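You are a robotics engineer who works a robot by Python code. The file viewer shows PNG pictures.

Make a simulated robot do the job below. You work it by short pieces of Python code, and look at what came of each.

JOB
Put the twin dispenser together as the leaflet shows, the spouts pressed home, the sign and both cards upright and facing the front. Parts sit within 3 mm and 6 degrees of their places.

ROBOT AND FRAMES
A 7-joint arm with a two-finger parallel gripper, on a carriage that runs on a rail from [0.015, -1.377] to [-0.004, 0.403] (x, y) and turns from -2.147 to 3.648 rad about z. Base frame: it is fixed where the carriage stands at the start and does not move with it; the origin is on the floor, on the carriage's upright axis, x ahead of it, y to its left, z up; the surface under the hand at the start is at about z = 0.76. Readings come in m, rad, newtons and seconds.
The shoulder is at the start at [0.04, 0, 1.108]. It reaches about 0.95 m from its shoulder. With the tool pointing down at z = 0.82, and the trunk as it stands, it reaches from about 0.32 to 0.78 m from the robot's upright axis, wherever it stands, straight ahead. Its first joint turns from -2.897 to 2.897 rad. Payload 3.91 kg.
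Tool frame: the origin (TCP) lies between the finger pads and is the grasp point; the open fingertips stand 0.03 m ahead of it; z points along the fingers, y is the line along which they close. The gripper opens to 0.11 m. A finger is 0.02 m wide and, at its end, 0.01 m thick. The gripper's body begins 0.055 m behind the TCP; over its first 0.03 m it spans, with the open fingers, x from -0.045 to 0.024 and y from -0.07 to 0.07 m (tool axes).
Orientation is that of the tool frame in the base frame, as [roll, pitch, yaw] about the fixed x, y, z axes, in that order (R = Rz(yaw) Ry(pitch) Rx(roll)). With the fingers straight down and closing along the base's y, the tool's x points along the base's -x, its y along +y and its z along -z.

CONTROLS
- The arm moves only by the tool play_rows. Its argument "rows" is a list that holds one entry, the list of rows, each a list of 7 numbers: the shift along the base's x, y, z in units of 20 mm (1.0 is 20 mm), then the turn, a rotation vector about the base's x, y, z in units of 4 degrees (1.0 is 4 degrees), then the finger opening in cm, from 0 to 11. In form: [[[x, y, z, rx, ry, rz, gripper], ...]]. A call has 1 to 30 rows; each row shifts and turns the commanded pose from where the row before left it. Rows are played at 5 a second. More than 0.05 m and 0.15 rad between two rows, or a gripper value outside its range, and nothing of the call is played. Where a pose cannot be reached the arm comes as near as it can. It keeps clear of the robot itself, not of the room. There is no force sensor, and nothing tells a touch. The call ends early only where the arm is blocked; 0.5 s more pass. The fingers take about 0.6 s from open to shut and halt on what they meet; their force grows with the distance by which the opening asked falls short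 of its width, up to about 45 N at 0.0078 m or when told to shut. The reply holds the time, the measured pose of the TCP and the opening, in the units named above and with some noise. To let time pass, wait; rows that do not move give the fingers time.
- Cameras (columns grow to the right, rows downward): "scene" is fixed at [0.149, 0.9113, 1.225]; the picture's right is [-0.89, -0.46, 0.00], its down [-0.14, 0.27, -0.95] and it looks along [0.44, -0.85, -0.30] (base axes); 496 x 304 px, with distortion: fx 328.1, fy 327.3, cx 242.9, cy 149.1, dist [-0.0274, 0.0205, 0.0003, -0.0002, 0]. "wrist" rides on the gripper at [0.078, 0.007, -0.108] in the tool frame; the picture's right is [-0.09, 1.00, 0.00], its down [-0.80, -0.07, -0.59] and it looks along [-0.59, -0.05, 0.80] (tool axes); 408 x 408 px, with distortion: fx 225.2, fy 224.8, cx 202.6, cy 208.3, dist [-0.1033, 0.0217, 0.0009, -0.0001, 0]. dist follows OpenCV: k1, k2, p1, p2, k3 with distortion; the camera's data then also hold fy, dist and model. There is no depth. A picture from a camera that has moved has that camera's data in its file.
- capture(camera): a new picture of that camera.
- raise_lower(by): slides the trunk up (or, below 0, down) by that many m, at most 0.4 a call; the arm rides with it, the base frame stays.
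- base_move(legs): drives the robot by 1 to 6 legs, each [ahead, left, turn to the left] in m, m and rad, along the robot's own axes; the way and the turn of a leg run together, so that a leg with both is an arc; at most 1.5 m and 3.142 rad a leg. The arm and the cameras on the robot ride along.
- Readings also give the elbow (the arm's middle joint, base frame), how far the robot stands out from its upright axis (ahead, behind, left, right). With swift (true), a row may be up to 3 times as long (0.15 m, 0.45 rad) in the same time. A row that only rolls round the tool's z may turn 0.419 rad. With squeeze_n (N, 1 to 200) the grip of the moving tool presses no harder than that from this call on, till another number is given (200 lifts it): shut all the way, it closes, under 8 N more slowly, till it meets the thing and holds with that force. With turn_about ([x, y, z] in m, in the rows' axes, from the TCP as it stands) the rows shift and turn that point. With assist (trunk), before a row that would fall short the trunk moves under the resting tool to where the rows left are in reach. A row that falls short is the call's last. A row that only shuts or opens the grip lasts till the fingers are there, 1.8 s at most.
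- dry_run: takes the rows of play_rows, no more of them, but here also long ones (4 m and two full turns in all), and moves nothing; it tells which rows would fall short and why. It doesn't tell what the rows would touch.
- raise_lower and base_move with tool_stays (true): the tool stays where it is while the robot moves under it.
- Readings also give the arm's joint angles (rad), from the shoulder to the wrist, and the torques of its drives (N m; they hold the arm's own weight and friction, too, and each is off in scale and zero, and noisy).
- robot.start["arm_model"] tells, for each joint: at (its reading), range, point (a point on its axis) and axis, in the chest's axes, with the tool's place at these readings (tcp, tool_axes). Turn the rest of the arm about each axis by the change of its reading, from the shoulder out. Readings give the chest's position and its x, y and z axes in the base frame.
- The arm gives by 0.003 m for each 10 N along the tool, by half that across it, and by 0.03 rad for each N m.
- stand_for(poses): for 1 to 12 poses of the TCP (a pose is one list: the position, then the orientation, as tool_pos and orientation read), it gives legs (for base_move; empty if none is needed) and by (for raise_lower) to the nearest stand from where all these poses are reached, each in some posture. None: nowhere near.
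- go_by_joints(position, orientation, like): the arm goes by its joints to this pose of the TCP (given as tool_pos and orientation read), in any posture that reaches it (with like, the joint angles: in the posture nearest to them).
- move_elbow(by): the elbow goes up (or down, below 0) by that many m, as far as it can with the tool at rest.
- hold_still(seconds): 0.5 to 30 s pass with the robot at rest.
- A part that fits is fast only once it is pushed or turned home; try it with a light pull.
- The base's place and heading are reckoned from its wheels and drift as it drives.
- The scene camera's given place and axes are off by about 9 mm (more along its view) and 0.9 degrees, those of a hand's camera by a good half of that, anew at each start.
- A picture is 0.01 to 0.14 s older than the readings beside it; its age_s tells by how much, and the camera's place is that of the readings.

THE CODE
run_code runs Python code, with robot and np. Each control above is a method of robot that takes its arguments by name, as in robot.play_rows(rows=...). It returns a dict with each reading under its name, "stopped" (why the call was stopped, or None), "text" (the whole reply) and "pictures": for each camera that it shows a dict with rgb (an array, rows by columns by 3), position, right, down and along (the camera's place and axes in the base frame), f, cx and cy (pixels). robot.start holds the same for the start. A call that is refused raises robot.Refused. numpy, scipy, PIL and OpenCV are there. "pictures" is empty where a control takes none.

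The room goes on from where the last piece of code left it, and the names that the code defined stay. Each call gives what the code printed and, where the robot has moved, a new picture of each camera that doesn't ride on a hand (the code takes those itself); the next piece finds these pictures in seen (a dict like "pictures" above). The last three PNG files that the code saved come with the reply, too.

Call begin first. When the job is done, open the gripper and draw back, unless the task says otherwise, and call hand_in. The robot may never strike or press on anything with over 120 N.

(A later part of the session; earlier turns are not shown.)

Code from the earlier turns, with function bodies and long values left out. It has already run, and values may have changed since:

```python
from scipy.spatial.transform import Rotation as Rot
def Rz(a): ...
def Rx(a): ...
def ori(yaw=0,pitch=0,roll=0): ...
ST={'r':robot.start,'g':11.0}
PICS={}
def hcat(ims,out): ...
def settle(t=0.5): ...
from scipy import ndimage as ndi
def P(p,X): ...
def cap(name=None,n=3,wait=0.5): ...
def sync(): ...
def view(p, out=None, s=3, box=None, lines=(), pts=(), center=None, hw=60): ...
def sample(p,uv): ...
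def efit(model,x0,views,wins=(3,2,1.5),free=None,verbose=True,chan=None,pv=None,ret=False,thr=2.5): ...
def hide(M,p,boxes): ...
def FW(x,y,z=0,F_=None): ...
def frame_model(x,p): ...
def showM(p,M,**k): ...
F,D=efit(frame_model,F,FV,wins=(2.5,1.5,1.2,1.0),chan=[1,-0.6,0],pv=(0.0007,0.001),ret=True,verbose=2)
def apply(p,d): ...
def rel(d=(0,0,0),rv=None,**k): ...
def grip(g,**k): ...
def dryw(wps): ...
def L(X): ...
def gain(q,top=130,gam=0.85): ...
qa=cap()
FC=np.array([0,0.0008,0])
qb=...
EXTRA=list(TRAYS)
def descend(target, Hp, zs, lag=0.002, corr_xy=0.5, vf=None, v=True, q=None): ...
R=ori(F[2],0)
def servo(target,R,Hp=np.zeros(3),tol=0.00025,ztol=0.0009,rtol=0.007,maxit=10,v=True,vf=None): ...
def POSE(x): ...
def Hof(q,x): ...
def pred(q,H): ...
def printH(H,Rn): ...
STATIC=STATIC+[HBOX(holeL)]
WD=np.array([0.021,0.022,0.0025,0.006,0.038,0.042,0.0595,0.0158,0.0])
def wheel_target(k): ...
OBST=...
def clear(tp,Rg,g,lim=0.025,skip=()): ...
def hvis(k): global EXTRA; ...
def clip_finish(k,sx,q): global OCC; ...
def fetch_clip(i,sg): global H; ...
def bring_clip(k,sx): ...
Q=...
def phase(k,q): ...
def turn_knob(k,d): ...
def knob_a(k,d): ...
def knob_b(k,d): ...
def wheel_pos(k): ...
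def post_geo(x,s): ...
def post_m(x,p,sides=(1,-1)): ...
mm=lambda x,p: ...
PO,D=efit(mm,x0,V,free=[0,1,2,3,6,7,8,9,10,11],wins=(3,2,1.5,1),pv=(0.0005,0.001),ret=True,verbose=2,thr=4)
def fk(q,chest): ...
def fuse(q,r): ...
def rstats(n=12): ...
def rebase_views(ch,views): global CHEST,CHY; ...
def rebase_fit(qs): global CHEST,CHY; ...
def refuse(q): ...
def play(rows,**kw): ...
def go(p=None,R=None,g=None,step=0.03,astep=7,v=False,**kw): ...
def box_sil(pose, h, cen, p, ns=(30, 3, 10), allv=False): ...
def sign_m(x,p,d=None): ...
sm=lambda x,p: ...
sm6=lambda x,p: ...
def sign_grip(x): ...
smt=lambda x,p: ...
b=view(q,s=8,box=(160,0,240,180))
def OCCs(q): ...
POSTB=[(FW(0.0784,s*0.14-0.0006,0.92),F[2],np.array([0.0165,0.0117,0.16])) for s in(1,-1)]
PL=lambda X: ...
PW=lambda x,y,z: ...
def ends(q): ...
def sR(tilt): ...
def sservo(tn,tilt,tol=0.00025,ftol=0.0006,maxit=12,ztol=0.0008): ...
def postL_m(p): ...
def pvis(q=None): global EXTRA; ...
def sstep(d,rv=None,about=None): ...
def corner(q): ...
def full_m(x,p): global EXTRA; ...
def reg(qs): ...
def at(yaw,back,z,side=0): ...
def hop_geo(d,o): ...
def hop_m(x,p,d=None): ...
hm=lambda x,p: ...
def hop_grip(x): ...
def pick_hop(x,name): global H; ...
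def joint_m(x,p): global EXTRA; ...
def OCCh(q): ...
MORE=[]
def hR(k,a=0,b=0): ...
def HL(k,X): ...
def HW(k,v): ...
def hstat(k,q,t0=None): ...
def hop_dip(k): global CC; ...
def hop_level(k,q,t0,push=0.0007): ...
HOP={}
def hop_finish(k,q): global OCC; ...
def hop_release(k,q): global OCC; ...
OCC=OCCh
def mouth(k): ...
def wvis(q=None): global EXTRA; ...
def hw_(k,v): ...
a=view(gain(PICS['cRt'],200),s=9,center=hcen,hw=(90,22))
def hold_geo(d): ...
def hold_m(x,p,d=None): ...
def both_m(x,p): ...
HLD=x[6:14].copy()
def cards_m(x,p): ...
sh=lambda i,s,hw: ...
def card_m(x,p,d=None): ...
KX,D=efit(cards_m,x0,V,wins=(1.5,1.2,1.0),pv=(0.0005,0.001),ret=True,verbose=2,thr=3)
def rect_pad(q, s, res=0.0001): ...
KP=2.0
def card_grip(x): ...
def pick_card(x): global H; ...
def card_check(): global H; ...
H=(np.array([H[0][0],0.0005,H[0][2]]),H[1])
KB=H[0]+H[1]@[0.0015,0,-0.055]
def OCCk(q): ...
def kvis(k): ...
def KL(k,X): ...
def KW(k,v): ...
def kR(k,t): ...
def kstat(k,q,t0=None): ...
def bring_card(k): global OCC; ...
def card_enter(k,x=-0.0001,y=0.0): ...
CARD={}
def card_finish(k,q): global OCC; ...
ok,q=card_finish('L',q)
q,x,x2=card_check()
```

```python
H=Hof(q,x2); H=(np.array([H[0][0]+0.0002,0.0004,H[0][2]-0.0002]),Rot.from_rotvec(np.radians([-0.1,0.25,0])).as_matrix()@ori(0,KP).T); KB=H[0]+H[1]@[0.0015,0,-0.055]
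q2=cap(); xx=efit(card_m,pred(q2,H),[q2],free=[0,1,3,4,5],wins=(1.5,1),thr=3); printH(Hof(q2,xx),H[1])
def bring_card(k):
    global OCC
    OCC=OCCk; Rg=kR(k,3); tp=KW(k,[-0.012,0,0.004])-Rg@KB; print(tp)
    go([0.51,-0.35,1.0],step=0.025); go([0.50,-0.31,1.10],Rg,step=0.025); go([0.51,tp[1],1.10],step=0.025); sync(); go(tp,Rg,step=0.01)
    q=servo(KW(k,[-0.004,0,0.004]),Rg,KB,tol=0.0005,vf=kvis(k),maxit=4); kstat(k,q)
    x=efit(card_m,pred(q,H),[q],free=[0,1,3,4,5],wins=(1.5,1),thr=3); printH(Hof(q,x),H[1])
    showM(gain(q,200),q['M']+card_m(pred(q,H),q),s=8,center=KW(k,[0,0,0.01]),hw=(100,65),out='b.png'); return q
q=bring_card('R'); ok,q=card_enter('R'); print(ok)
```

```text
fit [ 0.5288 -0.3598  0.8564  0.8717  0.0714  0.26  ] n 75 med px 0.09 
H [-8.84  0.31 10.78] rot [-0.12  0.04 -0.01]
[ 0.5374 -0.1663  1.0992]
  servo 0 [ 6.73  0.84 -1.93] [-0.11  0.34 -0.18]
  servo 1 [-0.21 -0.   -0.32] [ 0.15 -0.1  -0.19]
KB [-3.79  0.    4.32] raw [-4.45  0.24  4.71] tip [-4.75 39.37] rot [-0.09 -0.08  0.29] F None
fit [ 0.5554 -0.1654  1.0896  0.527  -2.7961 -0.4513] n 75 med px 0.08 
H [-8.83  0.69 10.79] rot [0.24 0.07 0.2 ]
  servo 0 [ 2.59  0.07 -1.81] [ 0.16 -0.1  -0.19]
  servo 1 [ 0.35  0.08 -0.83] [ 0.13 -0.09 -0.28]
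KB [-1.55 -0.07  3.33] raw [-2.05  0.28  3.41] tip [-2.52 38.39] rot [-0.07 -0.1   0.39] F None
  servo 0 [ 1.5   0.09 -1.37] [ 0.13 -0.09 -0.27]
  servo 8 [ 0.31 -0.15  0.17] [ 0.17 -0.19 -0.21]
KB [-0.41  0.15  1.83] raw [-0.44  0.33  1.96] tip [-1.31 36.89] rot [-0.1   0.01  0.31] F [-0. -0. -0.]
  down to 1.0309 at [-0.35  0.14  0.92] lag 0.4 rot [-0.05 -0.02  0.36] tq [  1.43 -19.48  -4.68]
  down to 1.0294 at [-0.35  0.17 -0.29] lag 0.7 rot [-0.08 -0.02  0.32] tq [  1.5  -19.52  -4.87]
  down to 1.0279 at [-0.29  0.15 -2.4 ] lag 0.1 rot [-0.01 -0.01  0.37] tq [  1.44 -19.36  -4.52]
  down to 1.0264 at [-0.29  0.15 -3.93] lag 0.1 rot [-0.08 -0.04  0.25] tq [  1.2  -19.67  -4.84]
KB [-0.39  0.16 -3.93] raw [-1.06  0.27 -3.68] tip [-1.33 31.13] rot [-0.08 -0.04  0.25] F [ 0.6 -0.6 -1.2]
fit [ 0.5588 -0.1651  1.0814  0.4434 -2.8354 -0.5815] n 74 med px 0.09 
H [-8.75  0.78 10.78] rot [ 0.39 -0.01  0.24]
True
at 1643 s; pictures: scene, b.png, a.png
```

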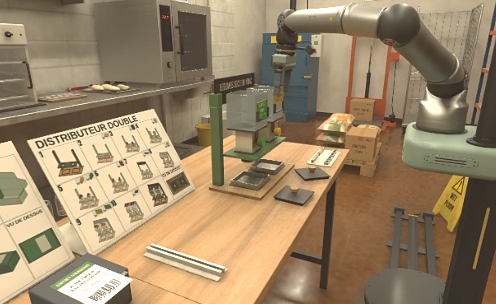

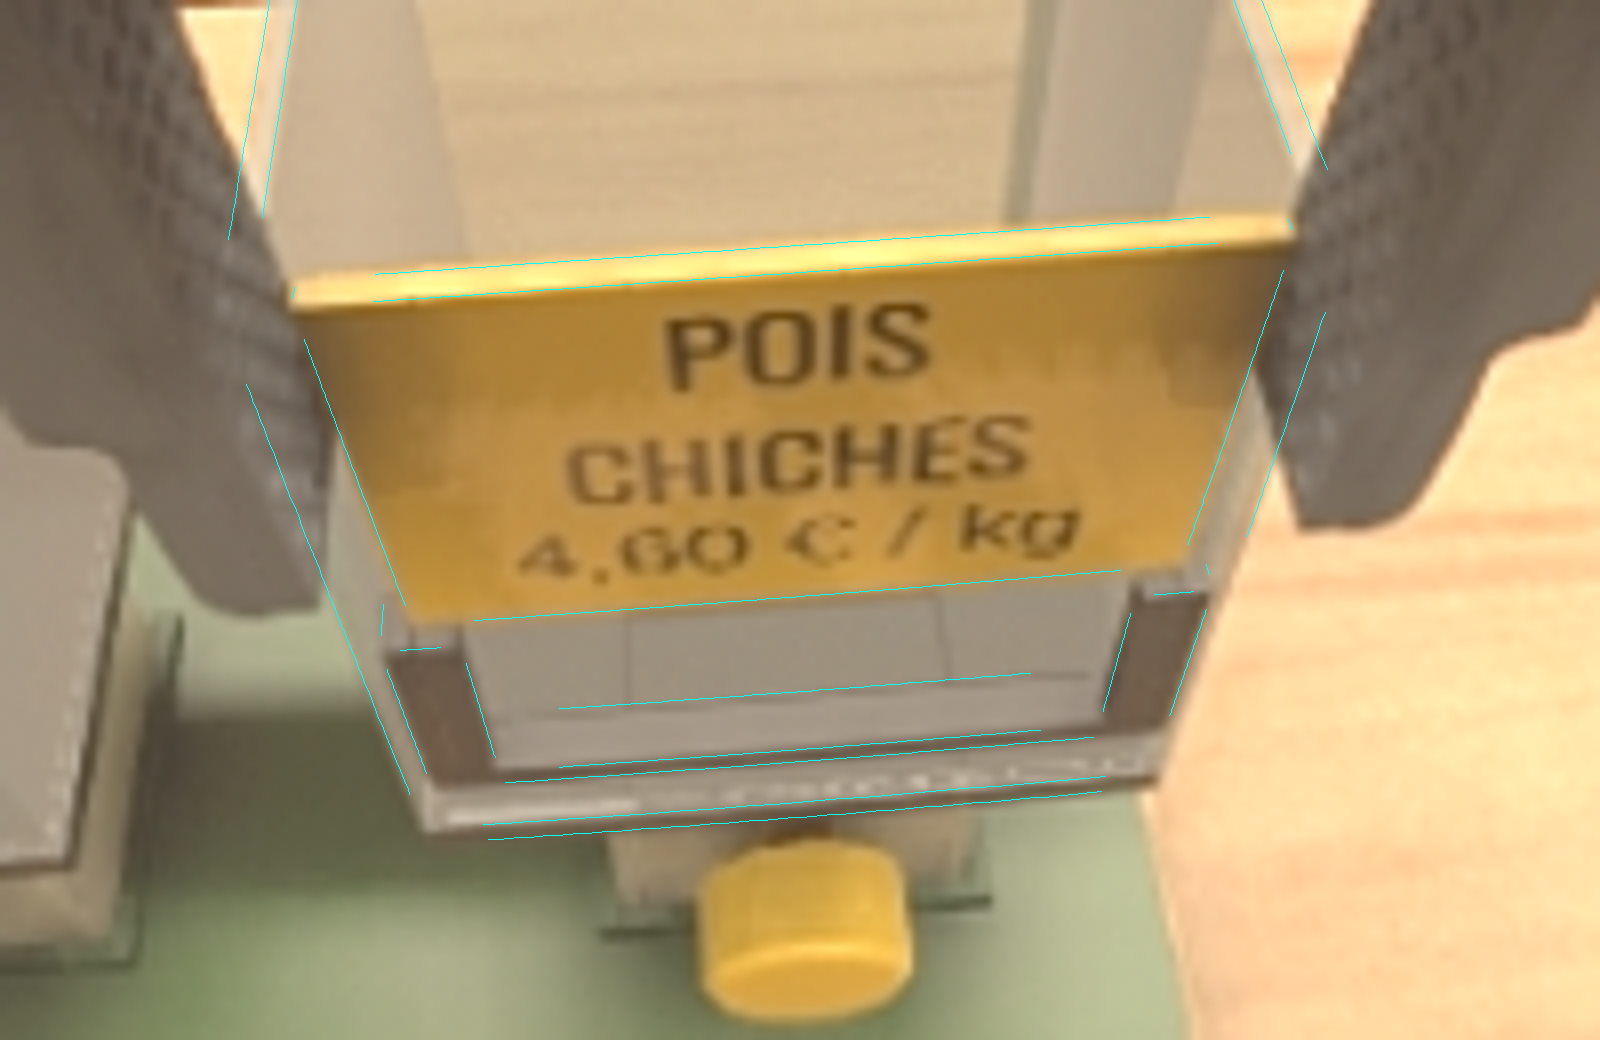

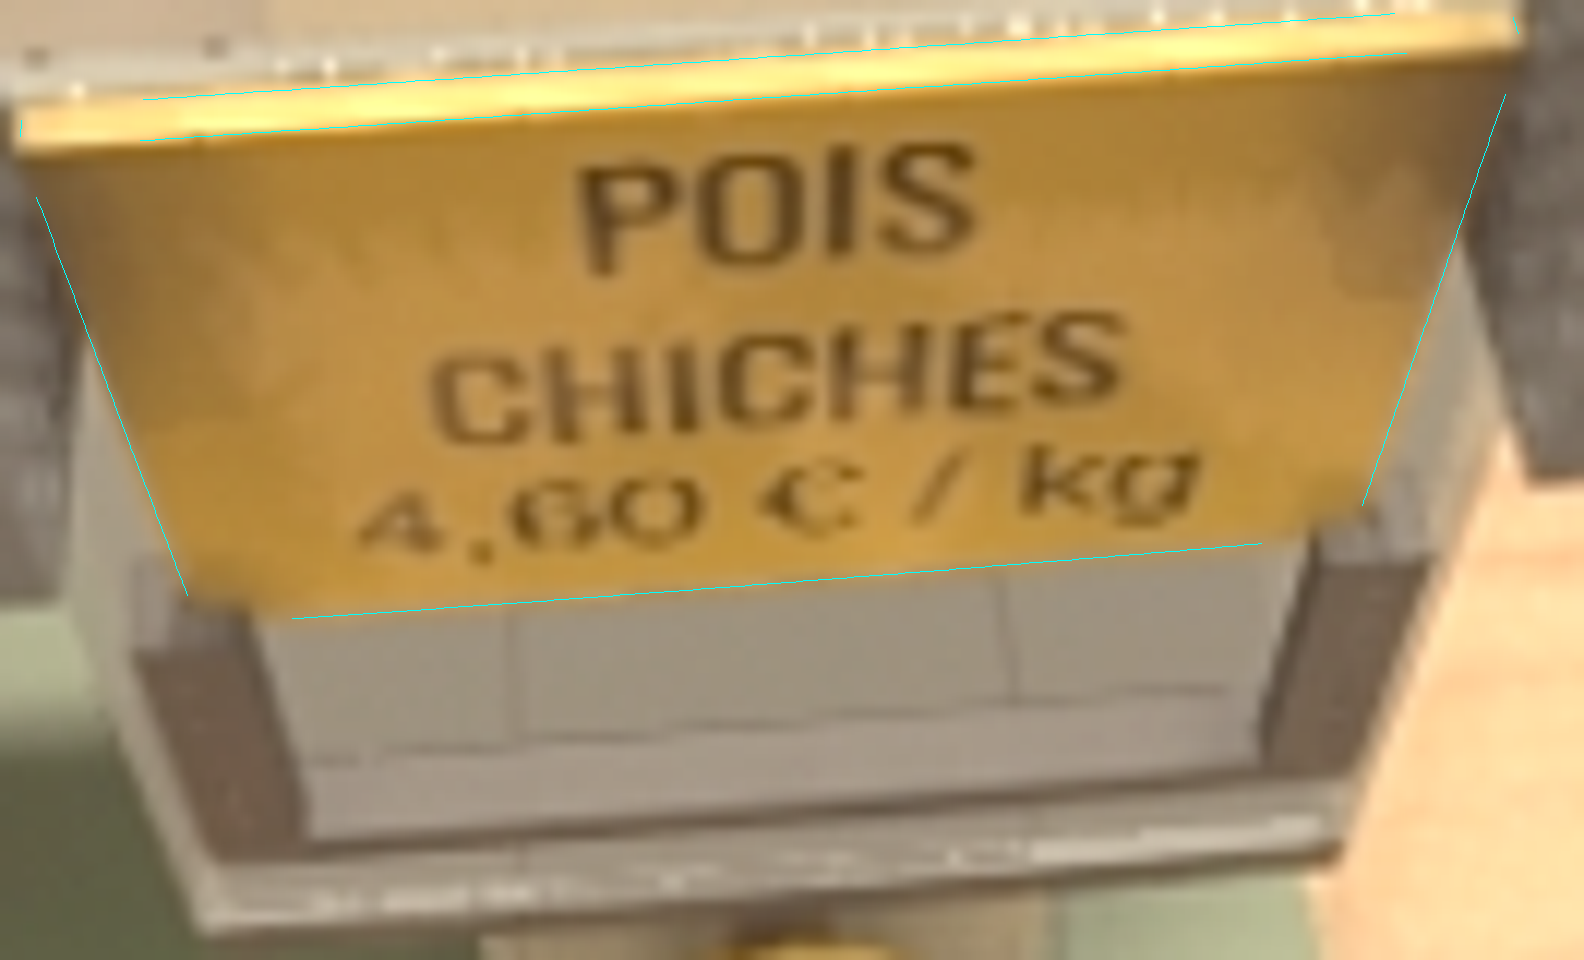

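```python
ok,q=card_finish('R',q); print(ok)
```

```text
down to 1.0234 at [ 0.19 -0.49 -6.78] lag 0.2 rot [-0.02  0.01  0.28] tq [  1.48 -19.36  -4.57]
  down to 1.0194 at [  0.15  -0.44 -10.42] lag 0.6 rot [-0.09 -0.03  0.26] tq [  1.62 -19.59  -4.87]
KB [ -0.05  -0.43 -10.42] raw [ -0.21  -0.31 -10.79] tip [-0.98 24.64] rot [-0.09 -0.03  0.26] F [-0.5  0.4  0.3]
  down to 1.0154 at [  0.47   0.52 -14.9 ] lag 0.1 rot [0.22 0.02 0.15] tq [  1.25 -19.79  -4.83]
  down to 1.0104 at [ -0.12  -0.18 -19.94] lag 0.1 rot [ 0.26 -0.03  0.21] tq [  1.08 -19.66  -4.73]
  down to 1.0054 at [  0.04  -0.05 -24.87] lag 0.1 rot [ 0.27 -0.08  0.22] tq [  1.27 -19.49  -4.4 ]
  down to 1.0024 at [  0.33  -0.46 -27.34] lag 0.7 rot [ 0.11 -0.11  0.23] tq [  1.66 -18.83  -4.21]
  down to 1.0009 at [  0.37  -0.46 -28.4 ] lag 1.1 rot [ 0.07 -0.17  0.27] tq [  1.31 -18.46  -3.78]
  down to 0.9997 at [  0.28  -0.34 -28.95] lag 1.8 rot [ 0.   -0.15  0.21] tq [  1.92 -17.83  -3.9 ]
KB [  0.1   -0.31 -28.95] raw [  0.25  -0.52 -28.86] tip [-0.23  6.12] rot [ 0.   -0.15  0.21] F [-0.5  1.2  4.5]
fit [ 0.5604 -0.1686  1.0564  1.4421 -1.7759  0.9297] n 61 med px 0.08 
H [-8.84 -2.11 10.79] rot [-1.05  0.04 -0.65]
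fit [ 0.5614 -0.1662  1.056   0.5388  0.035  -0.2591] n 47 med px 0.19 
card rel [-0.   -0.37  0.6 ] [ 0.    0.   -0.18]
True
at 1659 s; pictures: scene, a.png
```

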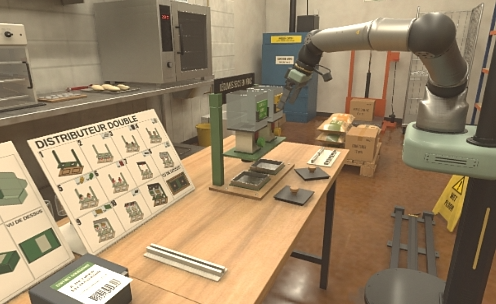

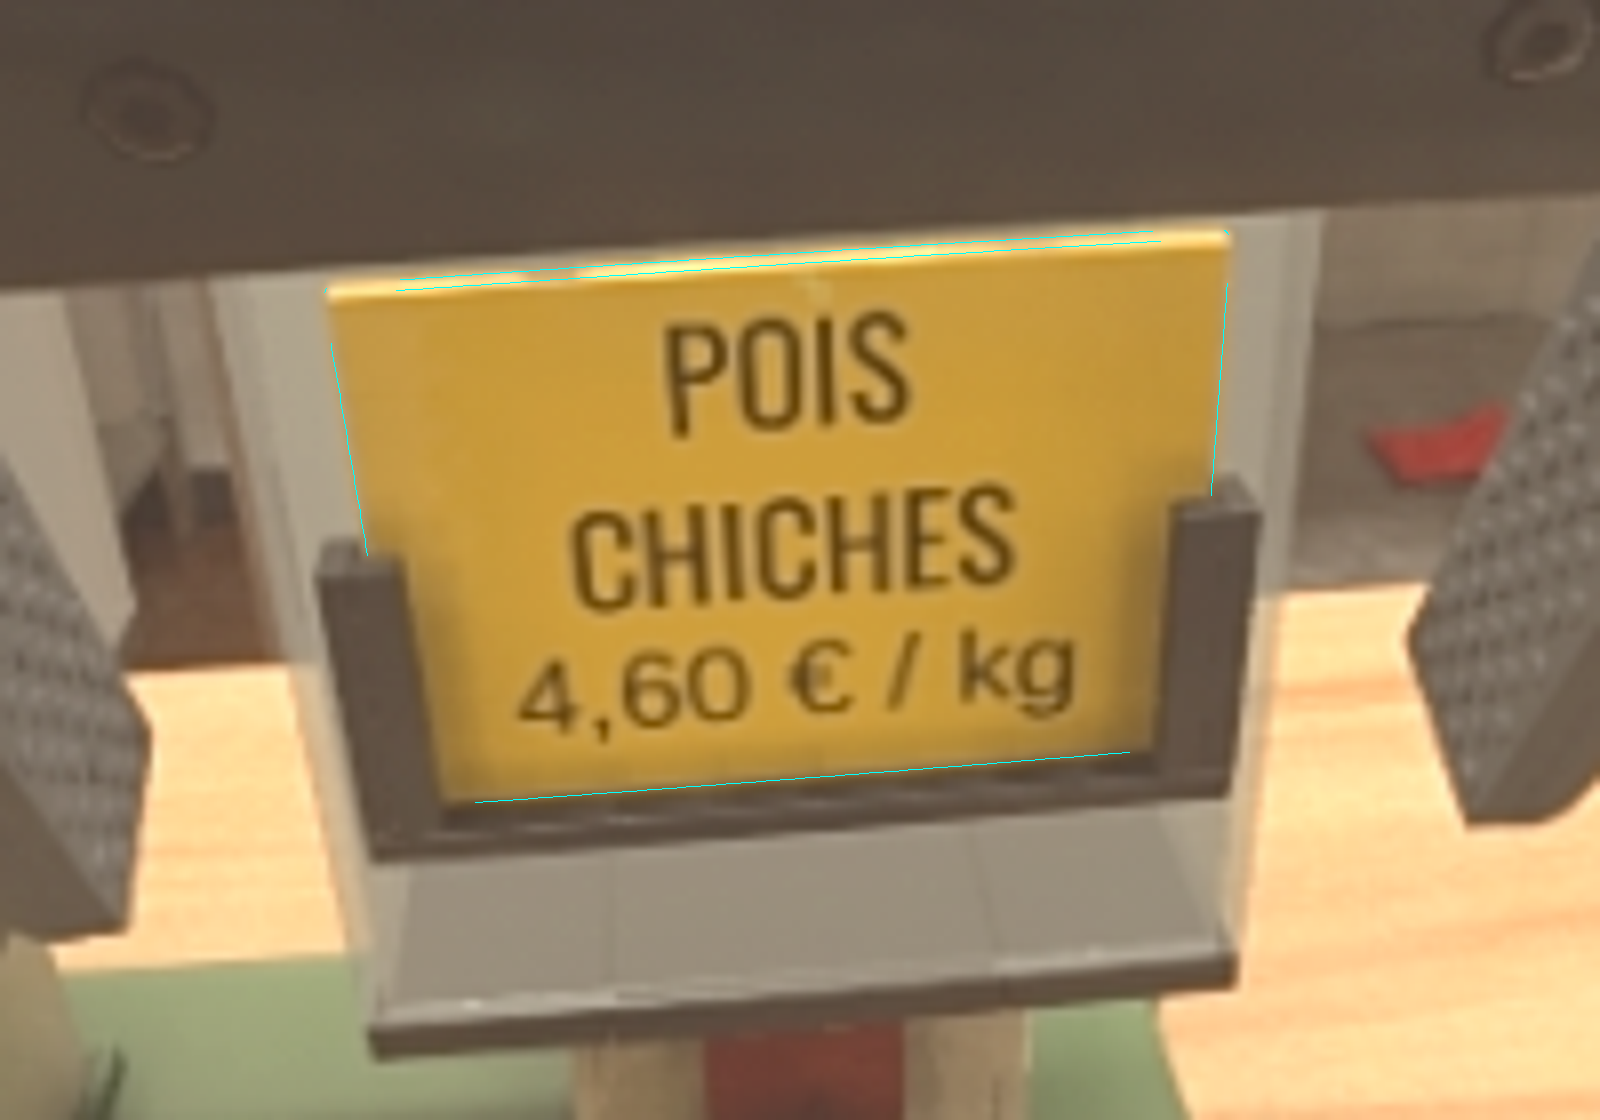

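```python
go([0.51,-0.166,1.09],ori(0,10)); go([0.53,-0.166,1.16],R,g=11); sync()
def hop_survey():
    Q=[]
    for p_,R_ in[(FW(-0.03,-0.075,1.15),R),(FW(0.012,-0.075,1.135),R),(FW(-0.02,0,1.15),R),(FW(0.012,0.075,1.135),R),(FW(-0.03,0.075,1.15),R),(FW(-0.06,0,1.14),ori(F[2],10))]:
        assert not clear(p_,R_,0.11,0.012); go(p_,R_); Q.append(cap(n=5))
    return Q
Q=hop_survey()
def two_m(x,p):
    global EXTRA
    EXTRA=STATIC+POSTB+[OBST['sign']]+MORE; M=frame_model(F,p)+hide(post_m(PO,p),p,[OBST['sign']]+MORE)
    for i,k in enumerate('LR'):
        xx=x[6*i:6*i+6]; c,Rr=POSE(HOP[k]); hb=[(c+Rr@np.array([-0.053,0,-0.052]),HOP[k][3],np.array([0.005,0.046,0.031]))]
        M+=hide(hop_m(xx,p),p,hb+[OBST['hop'+'RL'[i]]])
    return M
x,D=efit(two_m,[*HOP['L'],*HOP['R']],Q,wins=(2.5,1.5,1),pv=(0.0006,0.001),ret=True,verbose=2,thr=3); print(np.round(D*1000,2))
for i,k in enumerate('LR'):
    HOP[k]=x[6*i:6*i+6].copy(); print(k,'hopper rel',np.round((L(HOP[k][:3])-[0,0.075 if k=='L' else -0.075,1.078])*1000,2),np.round(HOP[k][3:]-[F[2],0,0],2))
qa,qb=apply(Q[3],D[3]),apply(Q[1],D[1]); print(phase('L',qa),phase('R',qb))
def wl(k,q,d=0):
    NP,ph=(8,22.5) if k=='L' else (6,0); t=wheel_target(k)
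    return view(gain(q,300),s=14,center=t+[0,0,0.02],hw=(28,28),lines=[([t+Rz(F[2])@Rx(a+d)@np.array(v) for v in([-WD[0],WD[1],0],[WD[0],WD[1],0])],'blue') for a in(90-180/NP,90+180/NP)])
hcat([wl('L',qa),wl('R',qb)],'a.png')
```

```text
STOPPED None
clock: 1666.7
tool_pos: [0.6079, -0.053, 1.1414]
orientation: [3.141, -0.003, -3.123]
grip_width: 0.1096
joint angles: [-0.983, 1.379, -1.963, 1.061, -1.552, -2.007, 3.011]
joint torques: [1.79, -26.28, -7.82, -0.13, 0.25, -0.07, -0.09]
elbow: [0.2792, -0.0553, 1.1971]
out of reach, approached as far as the arm can: row 2 (row 2: joint 6, 7 at its end (1 is at the shoulder); short by 0.015 m and 0.0 rad)
joints allow a turn about the tool's z of: [0.0, -5.934]
trunk travel left (down, up): [-0.555, 0.035]
robot x, y, heading: [0.0011, -0.34, 0.004]
stands out: [0.649, 0.209, 0.955, 1.248]
chest position: [0.0054, -0.3407, 1.1088]
chest axes: [[1.0, -0.0022, -0.0002], [0.0022, 1.0, 0.0001], [0.0002, -0.0001, 1.0]]
Traceback (most recent call last):
  File "code181", line 7, in <module>
    Q=hop_survey()
  File "code181", line 5, in hop_survey
    assert not clear(p_,R_,0.11,0.012); go(p_,R_); Q.append(cap(n=5))
                                        ~~^^^^^^^
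  File "code131", line 14, in go
    r=play(rows,**kw); ST['p']=p.copy(); ST['R']=R.copy()
  File "code131", line 8, in play
    print('STOPPED',r['stopped']); print(r['text']); sync(); raise RuntimeError('stopped')
                                                             ^^^^^^^^^^^^^^^^^^^^^^^^^^^^^
RuntimeError: stopped
at 1667 s; pictures: scene
```

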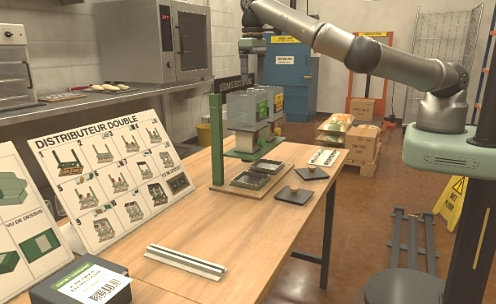

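```python
print(ST['p']); W=[(ST['p']+[-0.02,-0.05,0.04],R),([0.52,-0.3,1.27],R)]; print(dryw(W))
for p_,R_ in W: go(p_,R_)
print(ST['r']['joint angles'],ST['r']['elbow'])
o=list(Rot.from_matrix(R).as_euler('xyz'))
try:
    r=robot.go_by_joints(position=[0.50,-0.34,1.29],orientation=[float(v) for v in o],like=[0.3,0.3,0.4,1.55,-0.15,1.35,0.1]); print(r['text'])
except robot.Refused as e: print('refused',e)
sync()
```

```text
[ 0.608  -0.0534  1.1416]
every row is in reach
[-1.007, 0.895, -1.84, 1.468, -2.243, -1.84, 2.471] [0.2315, -0.1149, 1.3585]
clock: 1677.5
tool_pos: [0.4991, -0.34, 1.29]
orientation: [3.141, 0.001, -3.127]
grip_width: 0.1096
joint angles: [0.295, 0.159, 0.351, 1.482, -0.056, 1.51, 0.04]
joint torques: [1.9, -13.26, -0.77, -9.46, 0.28, -0.06, -0.13]
elbow: [0.1389, -0.3559, 1.4785]
trunk travel left (down, up): [-0.555, 0.035]
robot x, y, heading: [0.0011, -0.3399, 0.004]
stands out: [0.541, 0.209, 0.955, 1.248]
chest position: [0.0036, -0.3406, 1.1093]
chest axes: [[1.0, -0.0022, 0.0002], [0.0022, 1.0, 0.0], [-0.0002, 0.0, 1.0]]
at 1678 s; pictures: scene
```

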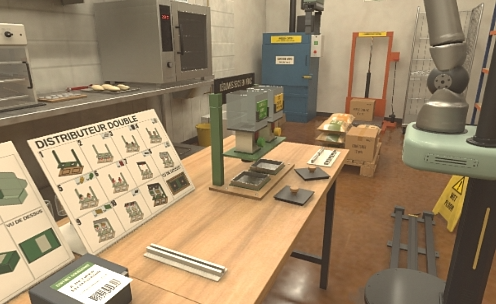

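```python
go([0.55,-0.17,1.17],R); sync(); Q=hop_survey(); print(ST['r']['joint angles'])
def two_m(x,p):
    global EXTRA
    EXTRA=STATIC+POSTB+[OBST['sign']]+MORE; M=frame_model(F,p)+hide(post_m(PO,p),p,[OBST['sign']]+MORE)
    for i,k in enumerate('LR'):
        xx=x[6*i:6*i+6]; c,Rr=POSE(HOP[k]); hb=[(c+Rr@np.array([-0.053,0,-0.052]),HOP[k][3],np.array([0.005,0.046,0.031]))]
        M+=hide(hop_m(xx,p),p,hb+[OBST['hop'+'RL'[i]]])
    return M
x,D=efit(two_m,[*HOP['L'],*HOP['R']],Q,wins=(2.5,1.5,1),pv=(0.0006,0.001),ret=True,verbose=2,thr=3); print(np.round(D*1000,2))
for i,k in enumerate('LR'):
    HOP[k]=x[6*i:6*i+6].copy(); print(k,'hopper rel',np.round((L(HOP[k][:3])-[0,0.075 if k=='L' else -0.075,1.078])*1000,2),np.round(HOP[k][3:]-[F[2],0,0],2))
qa,qb=apply(Q[3],D[3]),apply(Q[1],D[1]); print(phase('L',qa),phase('R',qb))
def wl(k,q,d=0):
    NP,ph=(8,22.5) if k=='L' else (6,0); t=wheel_target(k)
    return view(gain(q,300),s=14,center=t+[0,0,0.02],hw=(28,28),lines=[([t+Rz(F[2])@Rx(a+d)@np.array(v) for v in([-WD[0],WD[1],0],[WD[0],WD[1],0])],'blue') for a in(90-180/NP,90+180/NP)])
hcat([wl('L',qa),wl('R',qb)],'a.png')
```

```text
[-0.168, 0.442, 0.433, 1.552, -0.311, 1.049, 0.672]
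fit [ 0.6109 -0.0171  1.0791  0.8204 -0.0077 -0.1141  0.6135 -0.1657  1.079   1.0793  0.0001 -0.0999] n 1325 med px 0.17 sd*1e3 [ 0.1   0.09  0.13 52.82 45.95 40.46  0.1   0.09  0.13 53.8  46.77 41.17]
[[ 0.23 -0.08  1.05  0.25 -1.16  0.34]
 [ 0.24 -0.55  0.85 -1.25 -1.14 -0.11]
 [ 0.68 -0.28  0.58 -0.31 -0.72  0.21]
 [ 0.29 -0.4   0.53 -0.54 -0.2   0.13]
 [-0.26 -0.4   0.62 -0.13  0.17 -0.34]
 [ 0.63  0.08  1.05  0.32 -0.77  0.11]]
L hopper rel [ 0.09 -1.1   1.07] [ 0.03 -0.01 -0.11]
R hopper rel [0.71 0.32 1.03] [ 0.29  0.   -0.1 ]
10.0 2.0
at 1689 s; pictures: scene, a.png
```

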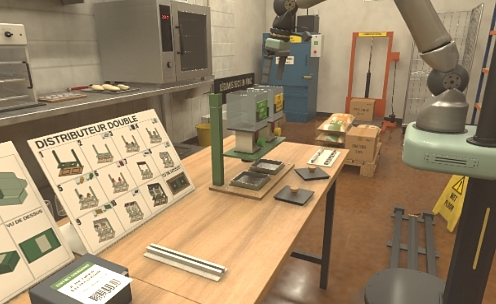

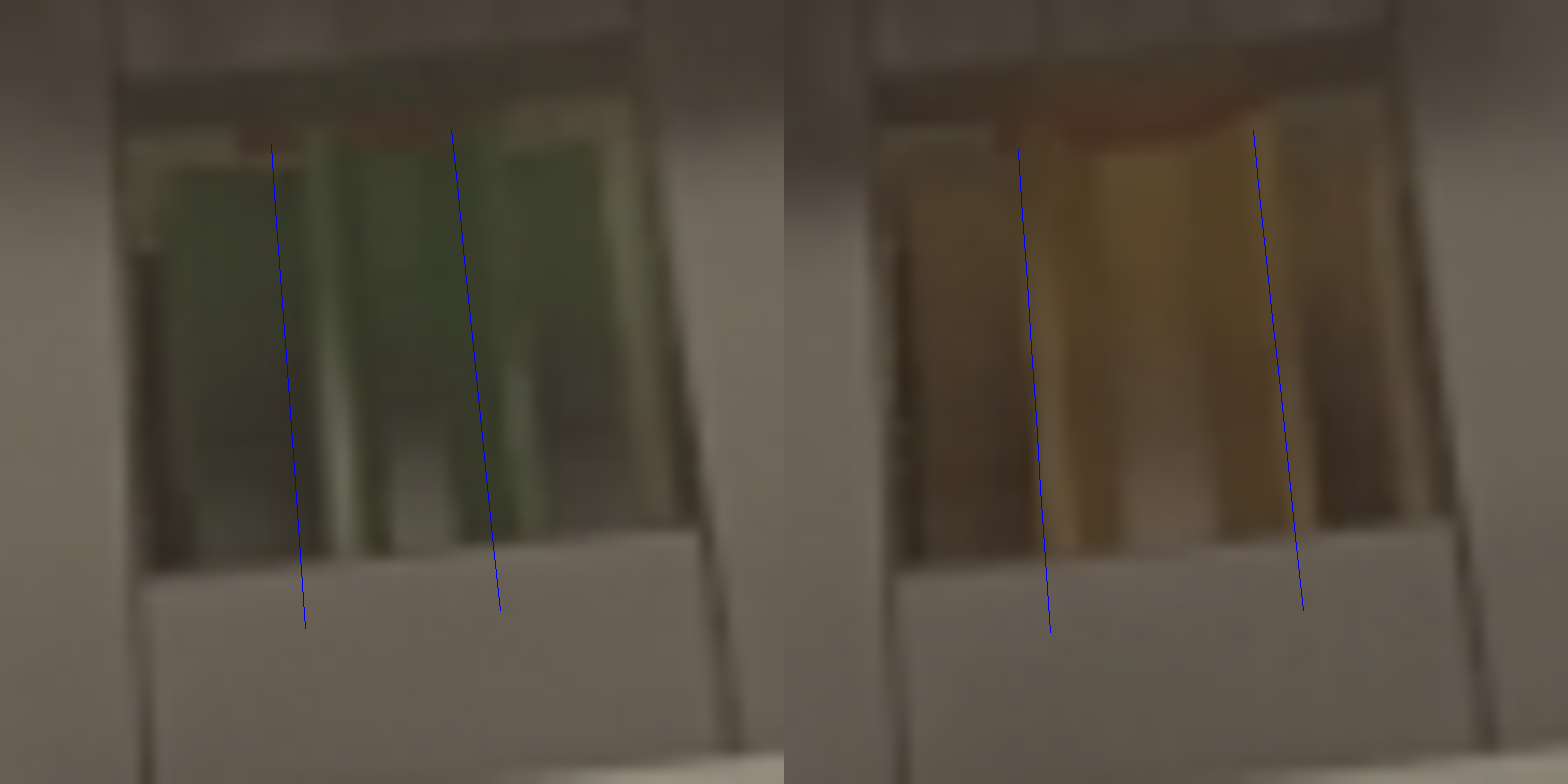

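```python
KPIT=55; Hk=np.array([0,0,0.024])+FC
def knob_c(k): return wheel_target(k)+Rz(F[2])@[0.0012-0.053,-0.0003,0]
def knob_pose(k,back=0.0,roll=0):
    Rg=Rz(F[2])@Rx(roll)@ori(0,KPIT); return knob_c(k)+Rz(F[2])@[-back,0,0]-Rg@Hk,Rg
for k in'LR':
    for back in(0,0.03):
        p_,Rg=knob_pose(k,back); print(k,back,np.round(p_,3),clear(p_,Rg,0.05,0.03,skip=['knob'+k]))
pL,Rg=knob_pose('L',0.025); pR,_=knob_pose('R',0.025)
W=[([0.50,-0.03,1.1],ori(0,20)),(pL+[-0.01,0,0.05],Rg),(pL,Rg),(pL+[-0.02,0,0.01],Rg),(pR+[-0.02,0,0.01],Rg),(pR,Rg)]; print(dryw(W))
```

```text
L 0 [ 0.539 -0.018  0.934] [(9, 'tips', 'hL'), (23, 'tips', 'shelf'), (25, 'fing', 'hopL'), (26, 'tips', 'hopL')]
L 0.03 [ 0.509 -0.019  0.934] [(30, 'tips', 'shelf')]
R 0 [ 0.541 -0.168  0.934] [(9, 'tips', 'hR'), (23, 'tips', 'shelf'), (25, 'fing', 'hopR'), (25, 'tips', 'hopR')]
R 0.03 [ 0.511 -0.169  0.934] [(30, 'tips', 'shelf')]
every row is in reach
at 1689 s; pictures: scene
```

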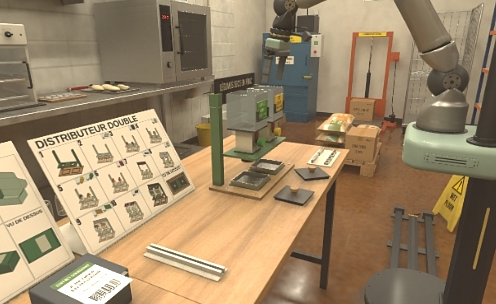

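```python
def knob_ang(k,q,show=None):
    c0=wheel_target(k)+Rz(F[2])@[0.0012-0.0590,-0.0003,0]; an=np.radians(np.arange(0,360,1.5)); rs=np.arange(0.011,0.020,0.00005); cy=np.zeros(2)
    for it in range(3):
        Pt=c0+(np.stack([np.zeros((len(an),len(rs))),cy[0]+np.outer(np.cos(an),rs),cy[1]+np.outer(np.sin(an),rs)],-1).reshape(-1,3))@Rz(F[2]).T
        pr=sample(q,P(q,Pt)).reshape(len(an),len(rs),3); g=np.linalg.norm(ndi.gaussian_filter1d(pr,6,axis=1,order=1),axis=2); j=g[:,10:-10].argmax(1)+10; r=rs[j]; w=g[np.arange(len(an)),j]
        A=np.stack([np.ones_like(an),np.cos(an),np.sin(an),np.cos(2*an),np.sin(2*an)],1); ww=np.ones_like(r)
        for _ in range(5): b=np.linalg.lstsq(A*ww[:,None],r*ww,rcond=None)[0]; e=r-A@b; ww=1/np.sqrt(1+(e/0.0004)**2)
        cy+=b[1:3]
    e=np.clip(e,-0.0006,0.0006); sp={n:np.mean(e*np.exp(-1j*n*an)) for n in(8,10,12,14,16,18,20)}
    print(k,'centre',np.round(cy*1000,2),'r',round(b[0]*1000,2),{n:(round(abs(v)*2e3,3),round(float(-np.degrees(np.angle(v))/n),1)) for n,v in sp.items()})
    return view(gain(q,200),s=14,center=c0,hw=(35,35))
go(*W[0],g=7); go(*W[1]); sync(); go(*W[2],step=0.015); qL=cap('knobL0',n=8); go(*W[3]); go(*W[4]); go(*W[5],step=0.015); qR=cap('knobR0',n=8); print(ST['r']['joint angles'])
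a,b=knob_ang('L',qL),knob_ang('R',qR); hcat([a.resize((800,800)),b.resize((800,800))],'a.png'); view(qL,s=4,out='b.png')
```

```text
[-0.202, 0.641, 0.339, 2.356, -2.505, 0.92, 2.822]
Traceback (most recent call last):
  File "code185", line 13, in <module>
    a,b=knob_ang('L',qL),knob_ang('R',qR); hcat([a.resize((800,800)),b.resize((800,800))],'a.png'); view(qL,s=4,out='b.png')
        ~~~~~~~~^^^^^^^^
  File "code185", line 5, in knob_ang
    pr=sample(q,P(q,Pt)).reshape(len(an),len(rs),3); g=np.linalg.norm(ndi.gaussian_filter1d(pr,6,axis=1,order=1),axis=2); j=g[:,10:-10].argmax(1)+10; r=rs[j]; w=g[np.arange(len(an)),j]
       ~~~~~~^^^^^^^^^^^
  File "code21", line 4, in sample
    return cv2.remap(p['f32'],uv[...,0].astype(np.float32),uv[...,1].astype(np.float32),cv2.INTER_CUBIC)
           ~~~~~~~~~^^^^^^^^^^^^^^^^^^^^^^^^^^^^^^^^^^^^^^^^^^^^^^^^^^^^^^^^^^^^^^^^^^^^^^^^^^^^^^^^^^^^
cv2.error: OpenCV(4.12.0) /io/opencv/modules/imgproc/src/imgwarp.cpp:1713: error: (-215:Assertion failed) dst.cols < SHRT_MAX && dst.rows < SHRT_MAX && src.cols < SHRT_MAX && src.rows < SHRT_MAX in function 'remap'
at 1698 s; pictures: scene
```

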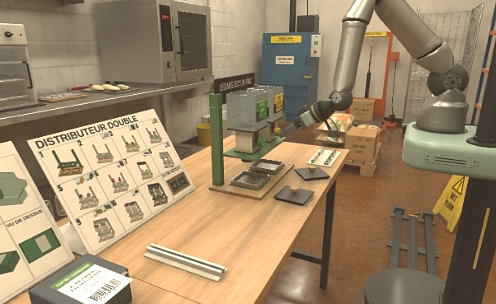

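```python
def knob_ang(k,q):
    c0=wheel_target(k)+Rz(F[2])@[0.0012-0.0590,-0.0003,0]; an=np.radians(np.arange(0,360,1.5)); rs=np.arange(0.011,0.020,0.00005); cy=np.zeros(2)
    for it in range(3):
        Pt=c0+(np.stack([np.zeros((len(an),len(rs))),cy[0]+np.outer(np.cos(an),rs),cy[1]+np.outer(np.sin(an),rs)],-1).reshape(-1,3))@Rz(F[2]).T
        pr=sample(q,P(q,Pt).reshape(len(an),len(rs),2)); g=np.linalg.norm(ndi.gaussian_filter1d(pr,6,axis=1,order=1),axis=2); j=g[:,10:-10].argmax(1)+10; r=rs[j]
        A=np.stack([np.ones_like(an),np.cos(an),np.sin(an),np.cos(2*an),np.sin(2*an)],1); ww=np.ones_like(r)
        for _ in range(5): b=np.linalg.lstsq(A*ww[:,None],r*ww,rcond=None)[0]; e=r-A@b; ww=1/np.sqrt(1+(e/0.0004)**2)
        cy+=b[1:3]
    e=np.clip(e,-0.0006,0.0006); sp={n:np.mean(e*np.exp(-1j*n*an)) for n in(8,10,12,14,16,18,20)}
    print(k,'centre',np.round(cy*1000,2),'r',round(b[0]*1000,2),{n:(round(float(abs(v))*2e3,3),round(float(-np.degrees(np.angle(v))/n),1)) for n,v in sp.items()})
    return view(gain(q,200),s=12,center=c0,hw=(33,33))
a,b=knob_ang('L',qL),knob_ang('R',qR); hcat([a,b],'a.png'); view(qL,s=4,out='b.png')
```

```text
L centre [0.14 0.07] r 15.46 {8: (0.069, -11.5), 10: (0.055, -15.9), 12: (0.253, 15.0), 14: (0.012, 9.0), 16: (0.022, -3.4), 18: (0.035, -3.0), 20: (0.026, -3.8)}
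R centre [1.11 1.31] r 14.97 {8: (0.118, -14.8), 10: (0.069, -12.4), 12: (0.171, 3.5), 14: (0.054, 8.0), 16: (0.04, 4.4), 18: (0.023, -0.9), 20: (0.058, -2.5)}
at 1698 s; pictures: a.png, b.png
```

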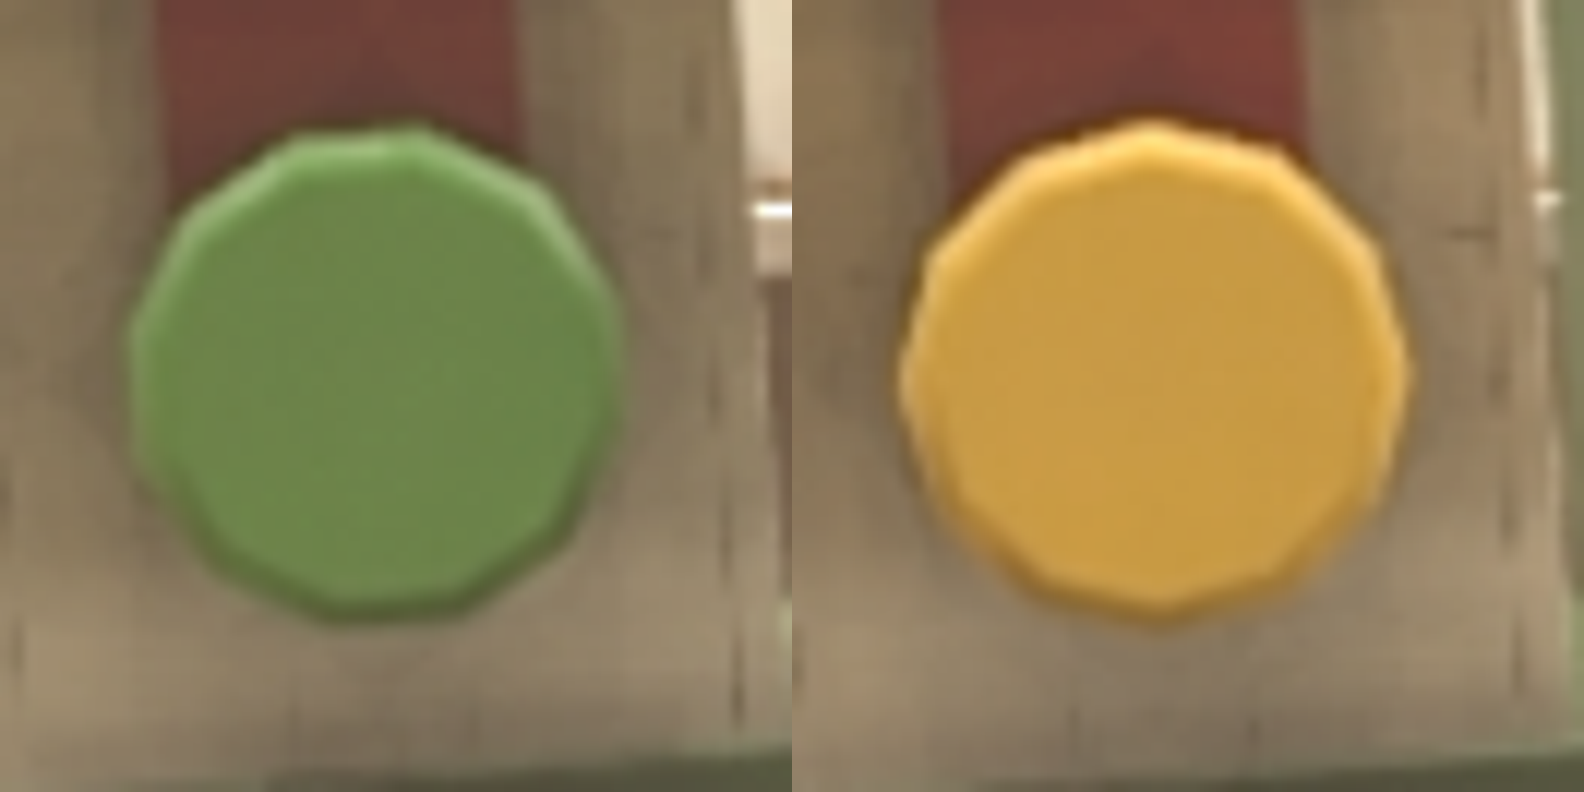

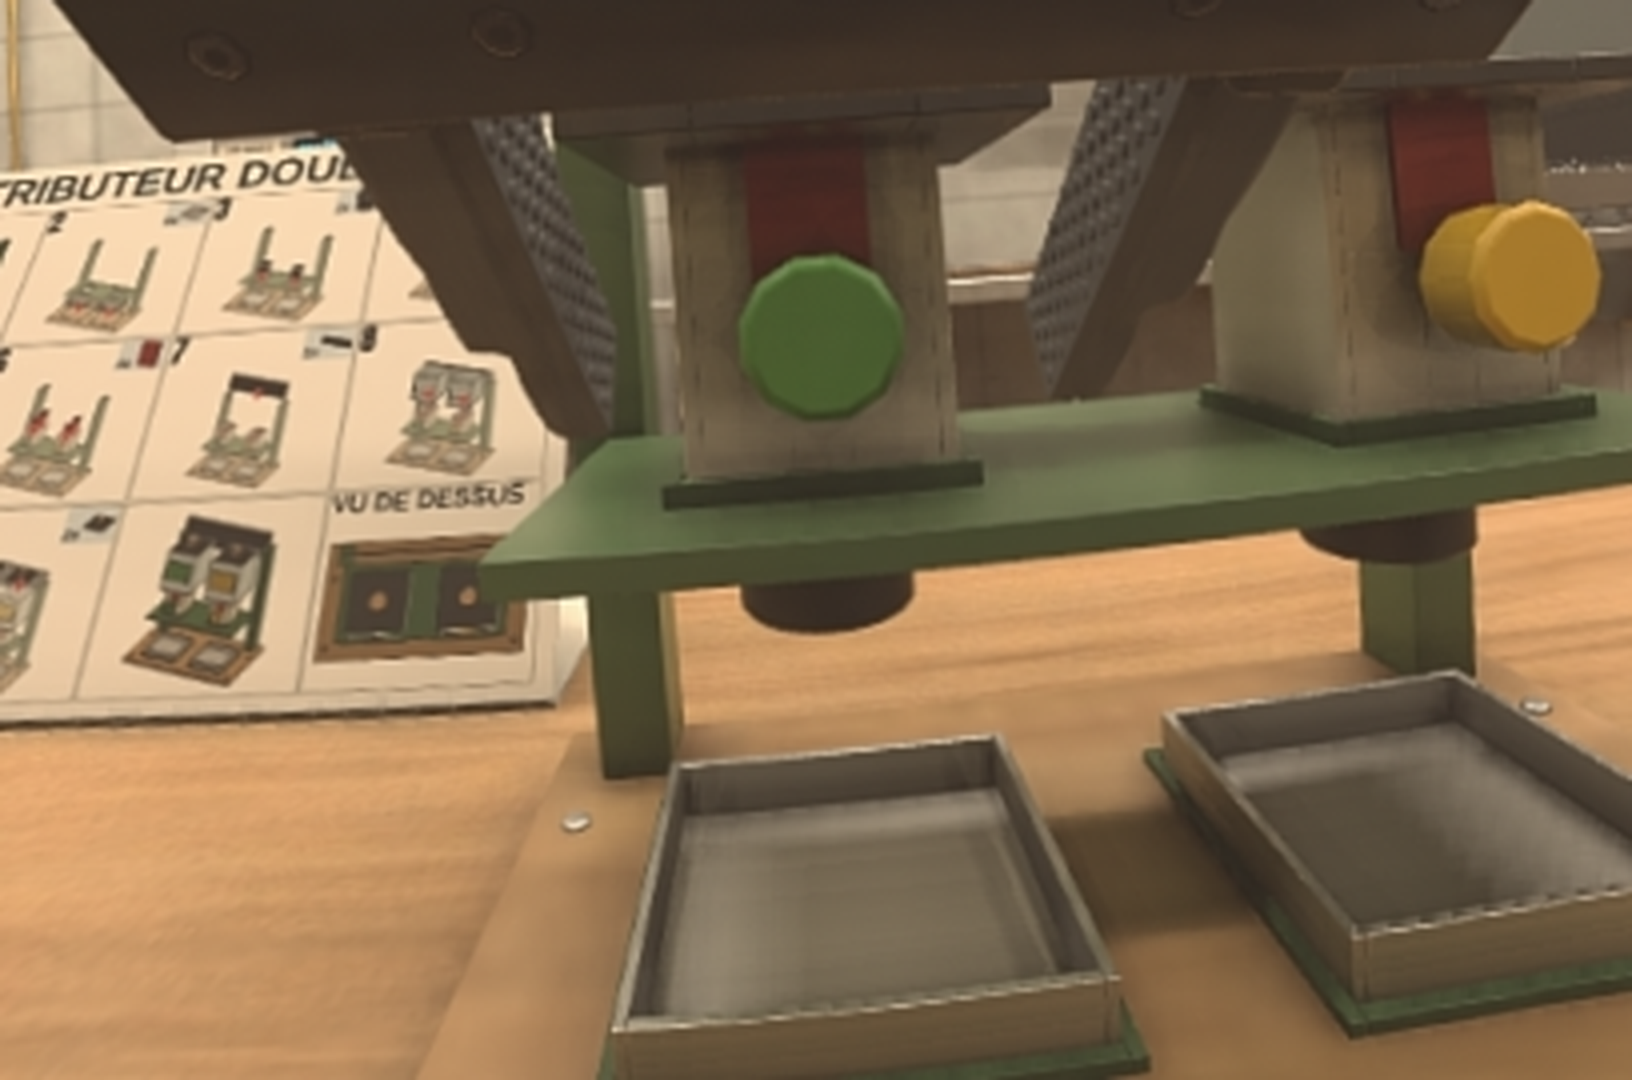

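```python
OBST.pop('cards'); OBST['lid1']=([0.435,0.01,0.778],0,[0.052,0.052,0.018])
go(pR+[-0.02,0,0.04],Rg); go([0.46,-0.17,0.97],ori(0,25),g=8); go([0.45,-0.19,0.92],R); sync(); print(ST['r']['joint angles'],ST['r']['elbow'])
W=[('d0',[0.45,-0.2,0.87],R),('d1',[0.43,-0.2,0.85],ori(40,0)),('d2',[0.44,-0.095,0.9],R),('d3',[0.45,0.01,0.86],R),('d4',[0.42,-0.05,0.84],ori(70,20))]
for n,p,Rg in W: print(n,np.round(p,3),clear(np.array(p),Rg,0.08,0.025))
print(dryw([(p,Rg) for n,p,Rg in W]))
for n,p,Rg in W: go(p,Rg); cap(n,n=6)
print(ST['r']['joint angles'],ST['r']['elbow'])
hcat([view(PICS[n],s=3,box=(60,0,340,270)) for n in('d0','d1')],'a.png'); hcat([view(PICS[n],s=3,box=(60,0,340,270)) for n in('d3','d4')],'b.png'); view(gain(PICS['he'],200),s=12,box=(330,120,408,190),out='c.png')
```

```text
[0.206, 0.634, 0.681, 2.105, -0.679, 0.628, 0.934] [0.2915, -0.3678, 1.4002]
d0 [ 0.45 -0.2   0.87] []
d1 [ 0.43 -0.2   0.85] [(23, 'tips', 'lid2')]
d2 [ 0.44  -0.095  0.9  ] []
d3 [0.45 0.01 0.86] []
d4 [ 0.42 -0.05  0.84] [(11, 'tips', 'lid1')]
every row is in reach
[-0.155, 0.803, 0.489, 2.129, -1.496, 0.113, 0.726] [0.3335, -0.2775, 1.351]
at 1712 s; pictures: scene, a.png, b.png, c.png
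```

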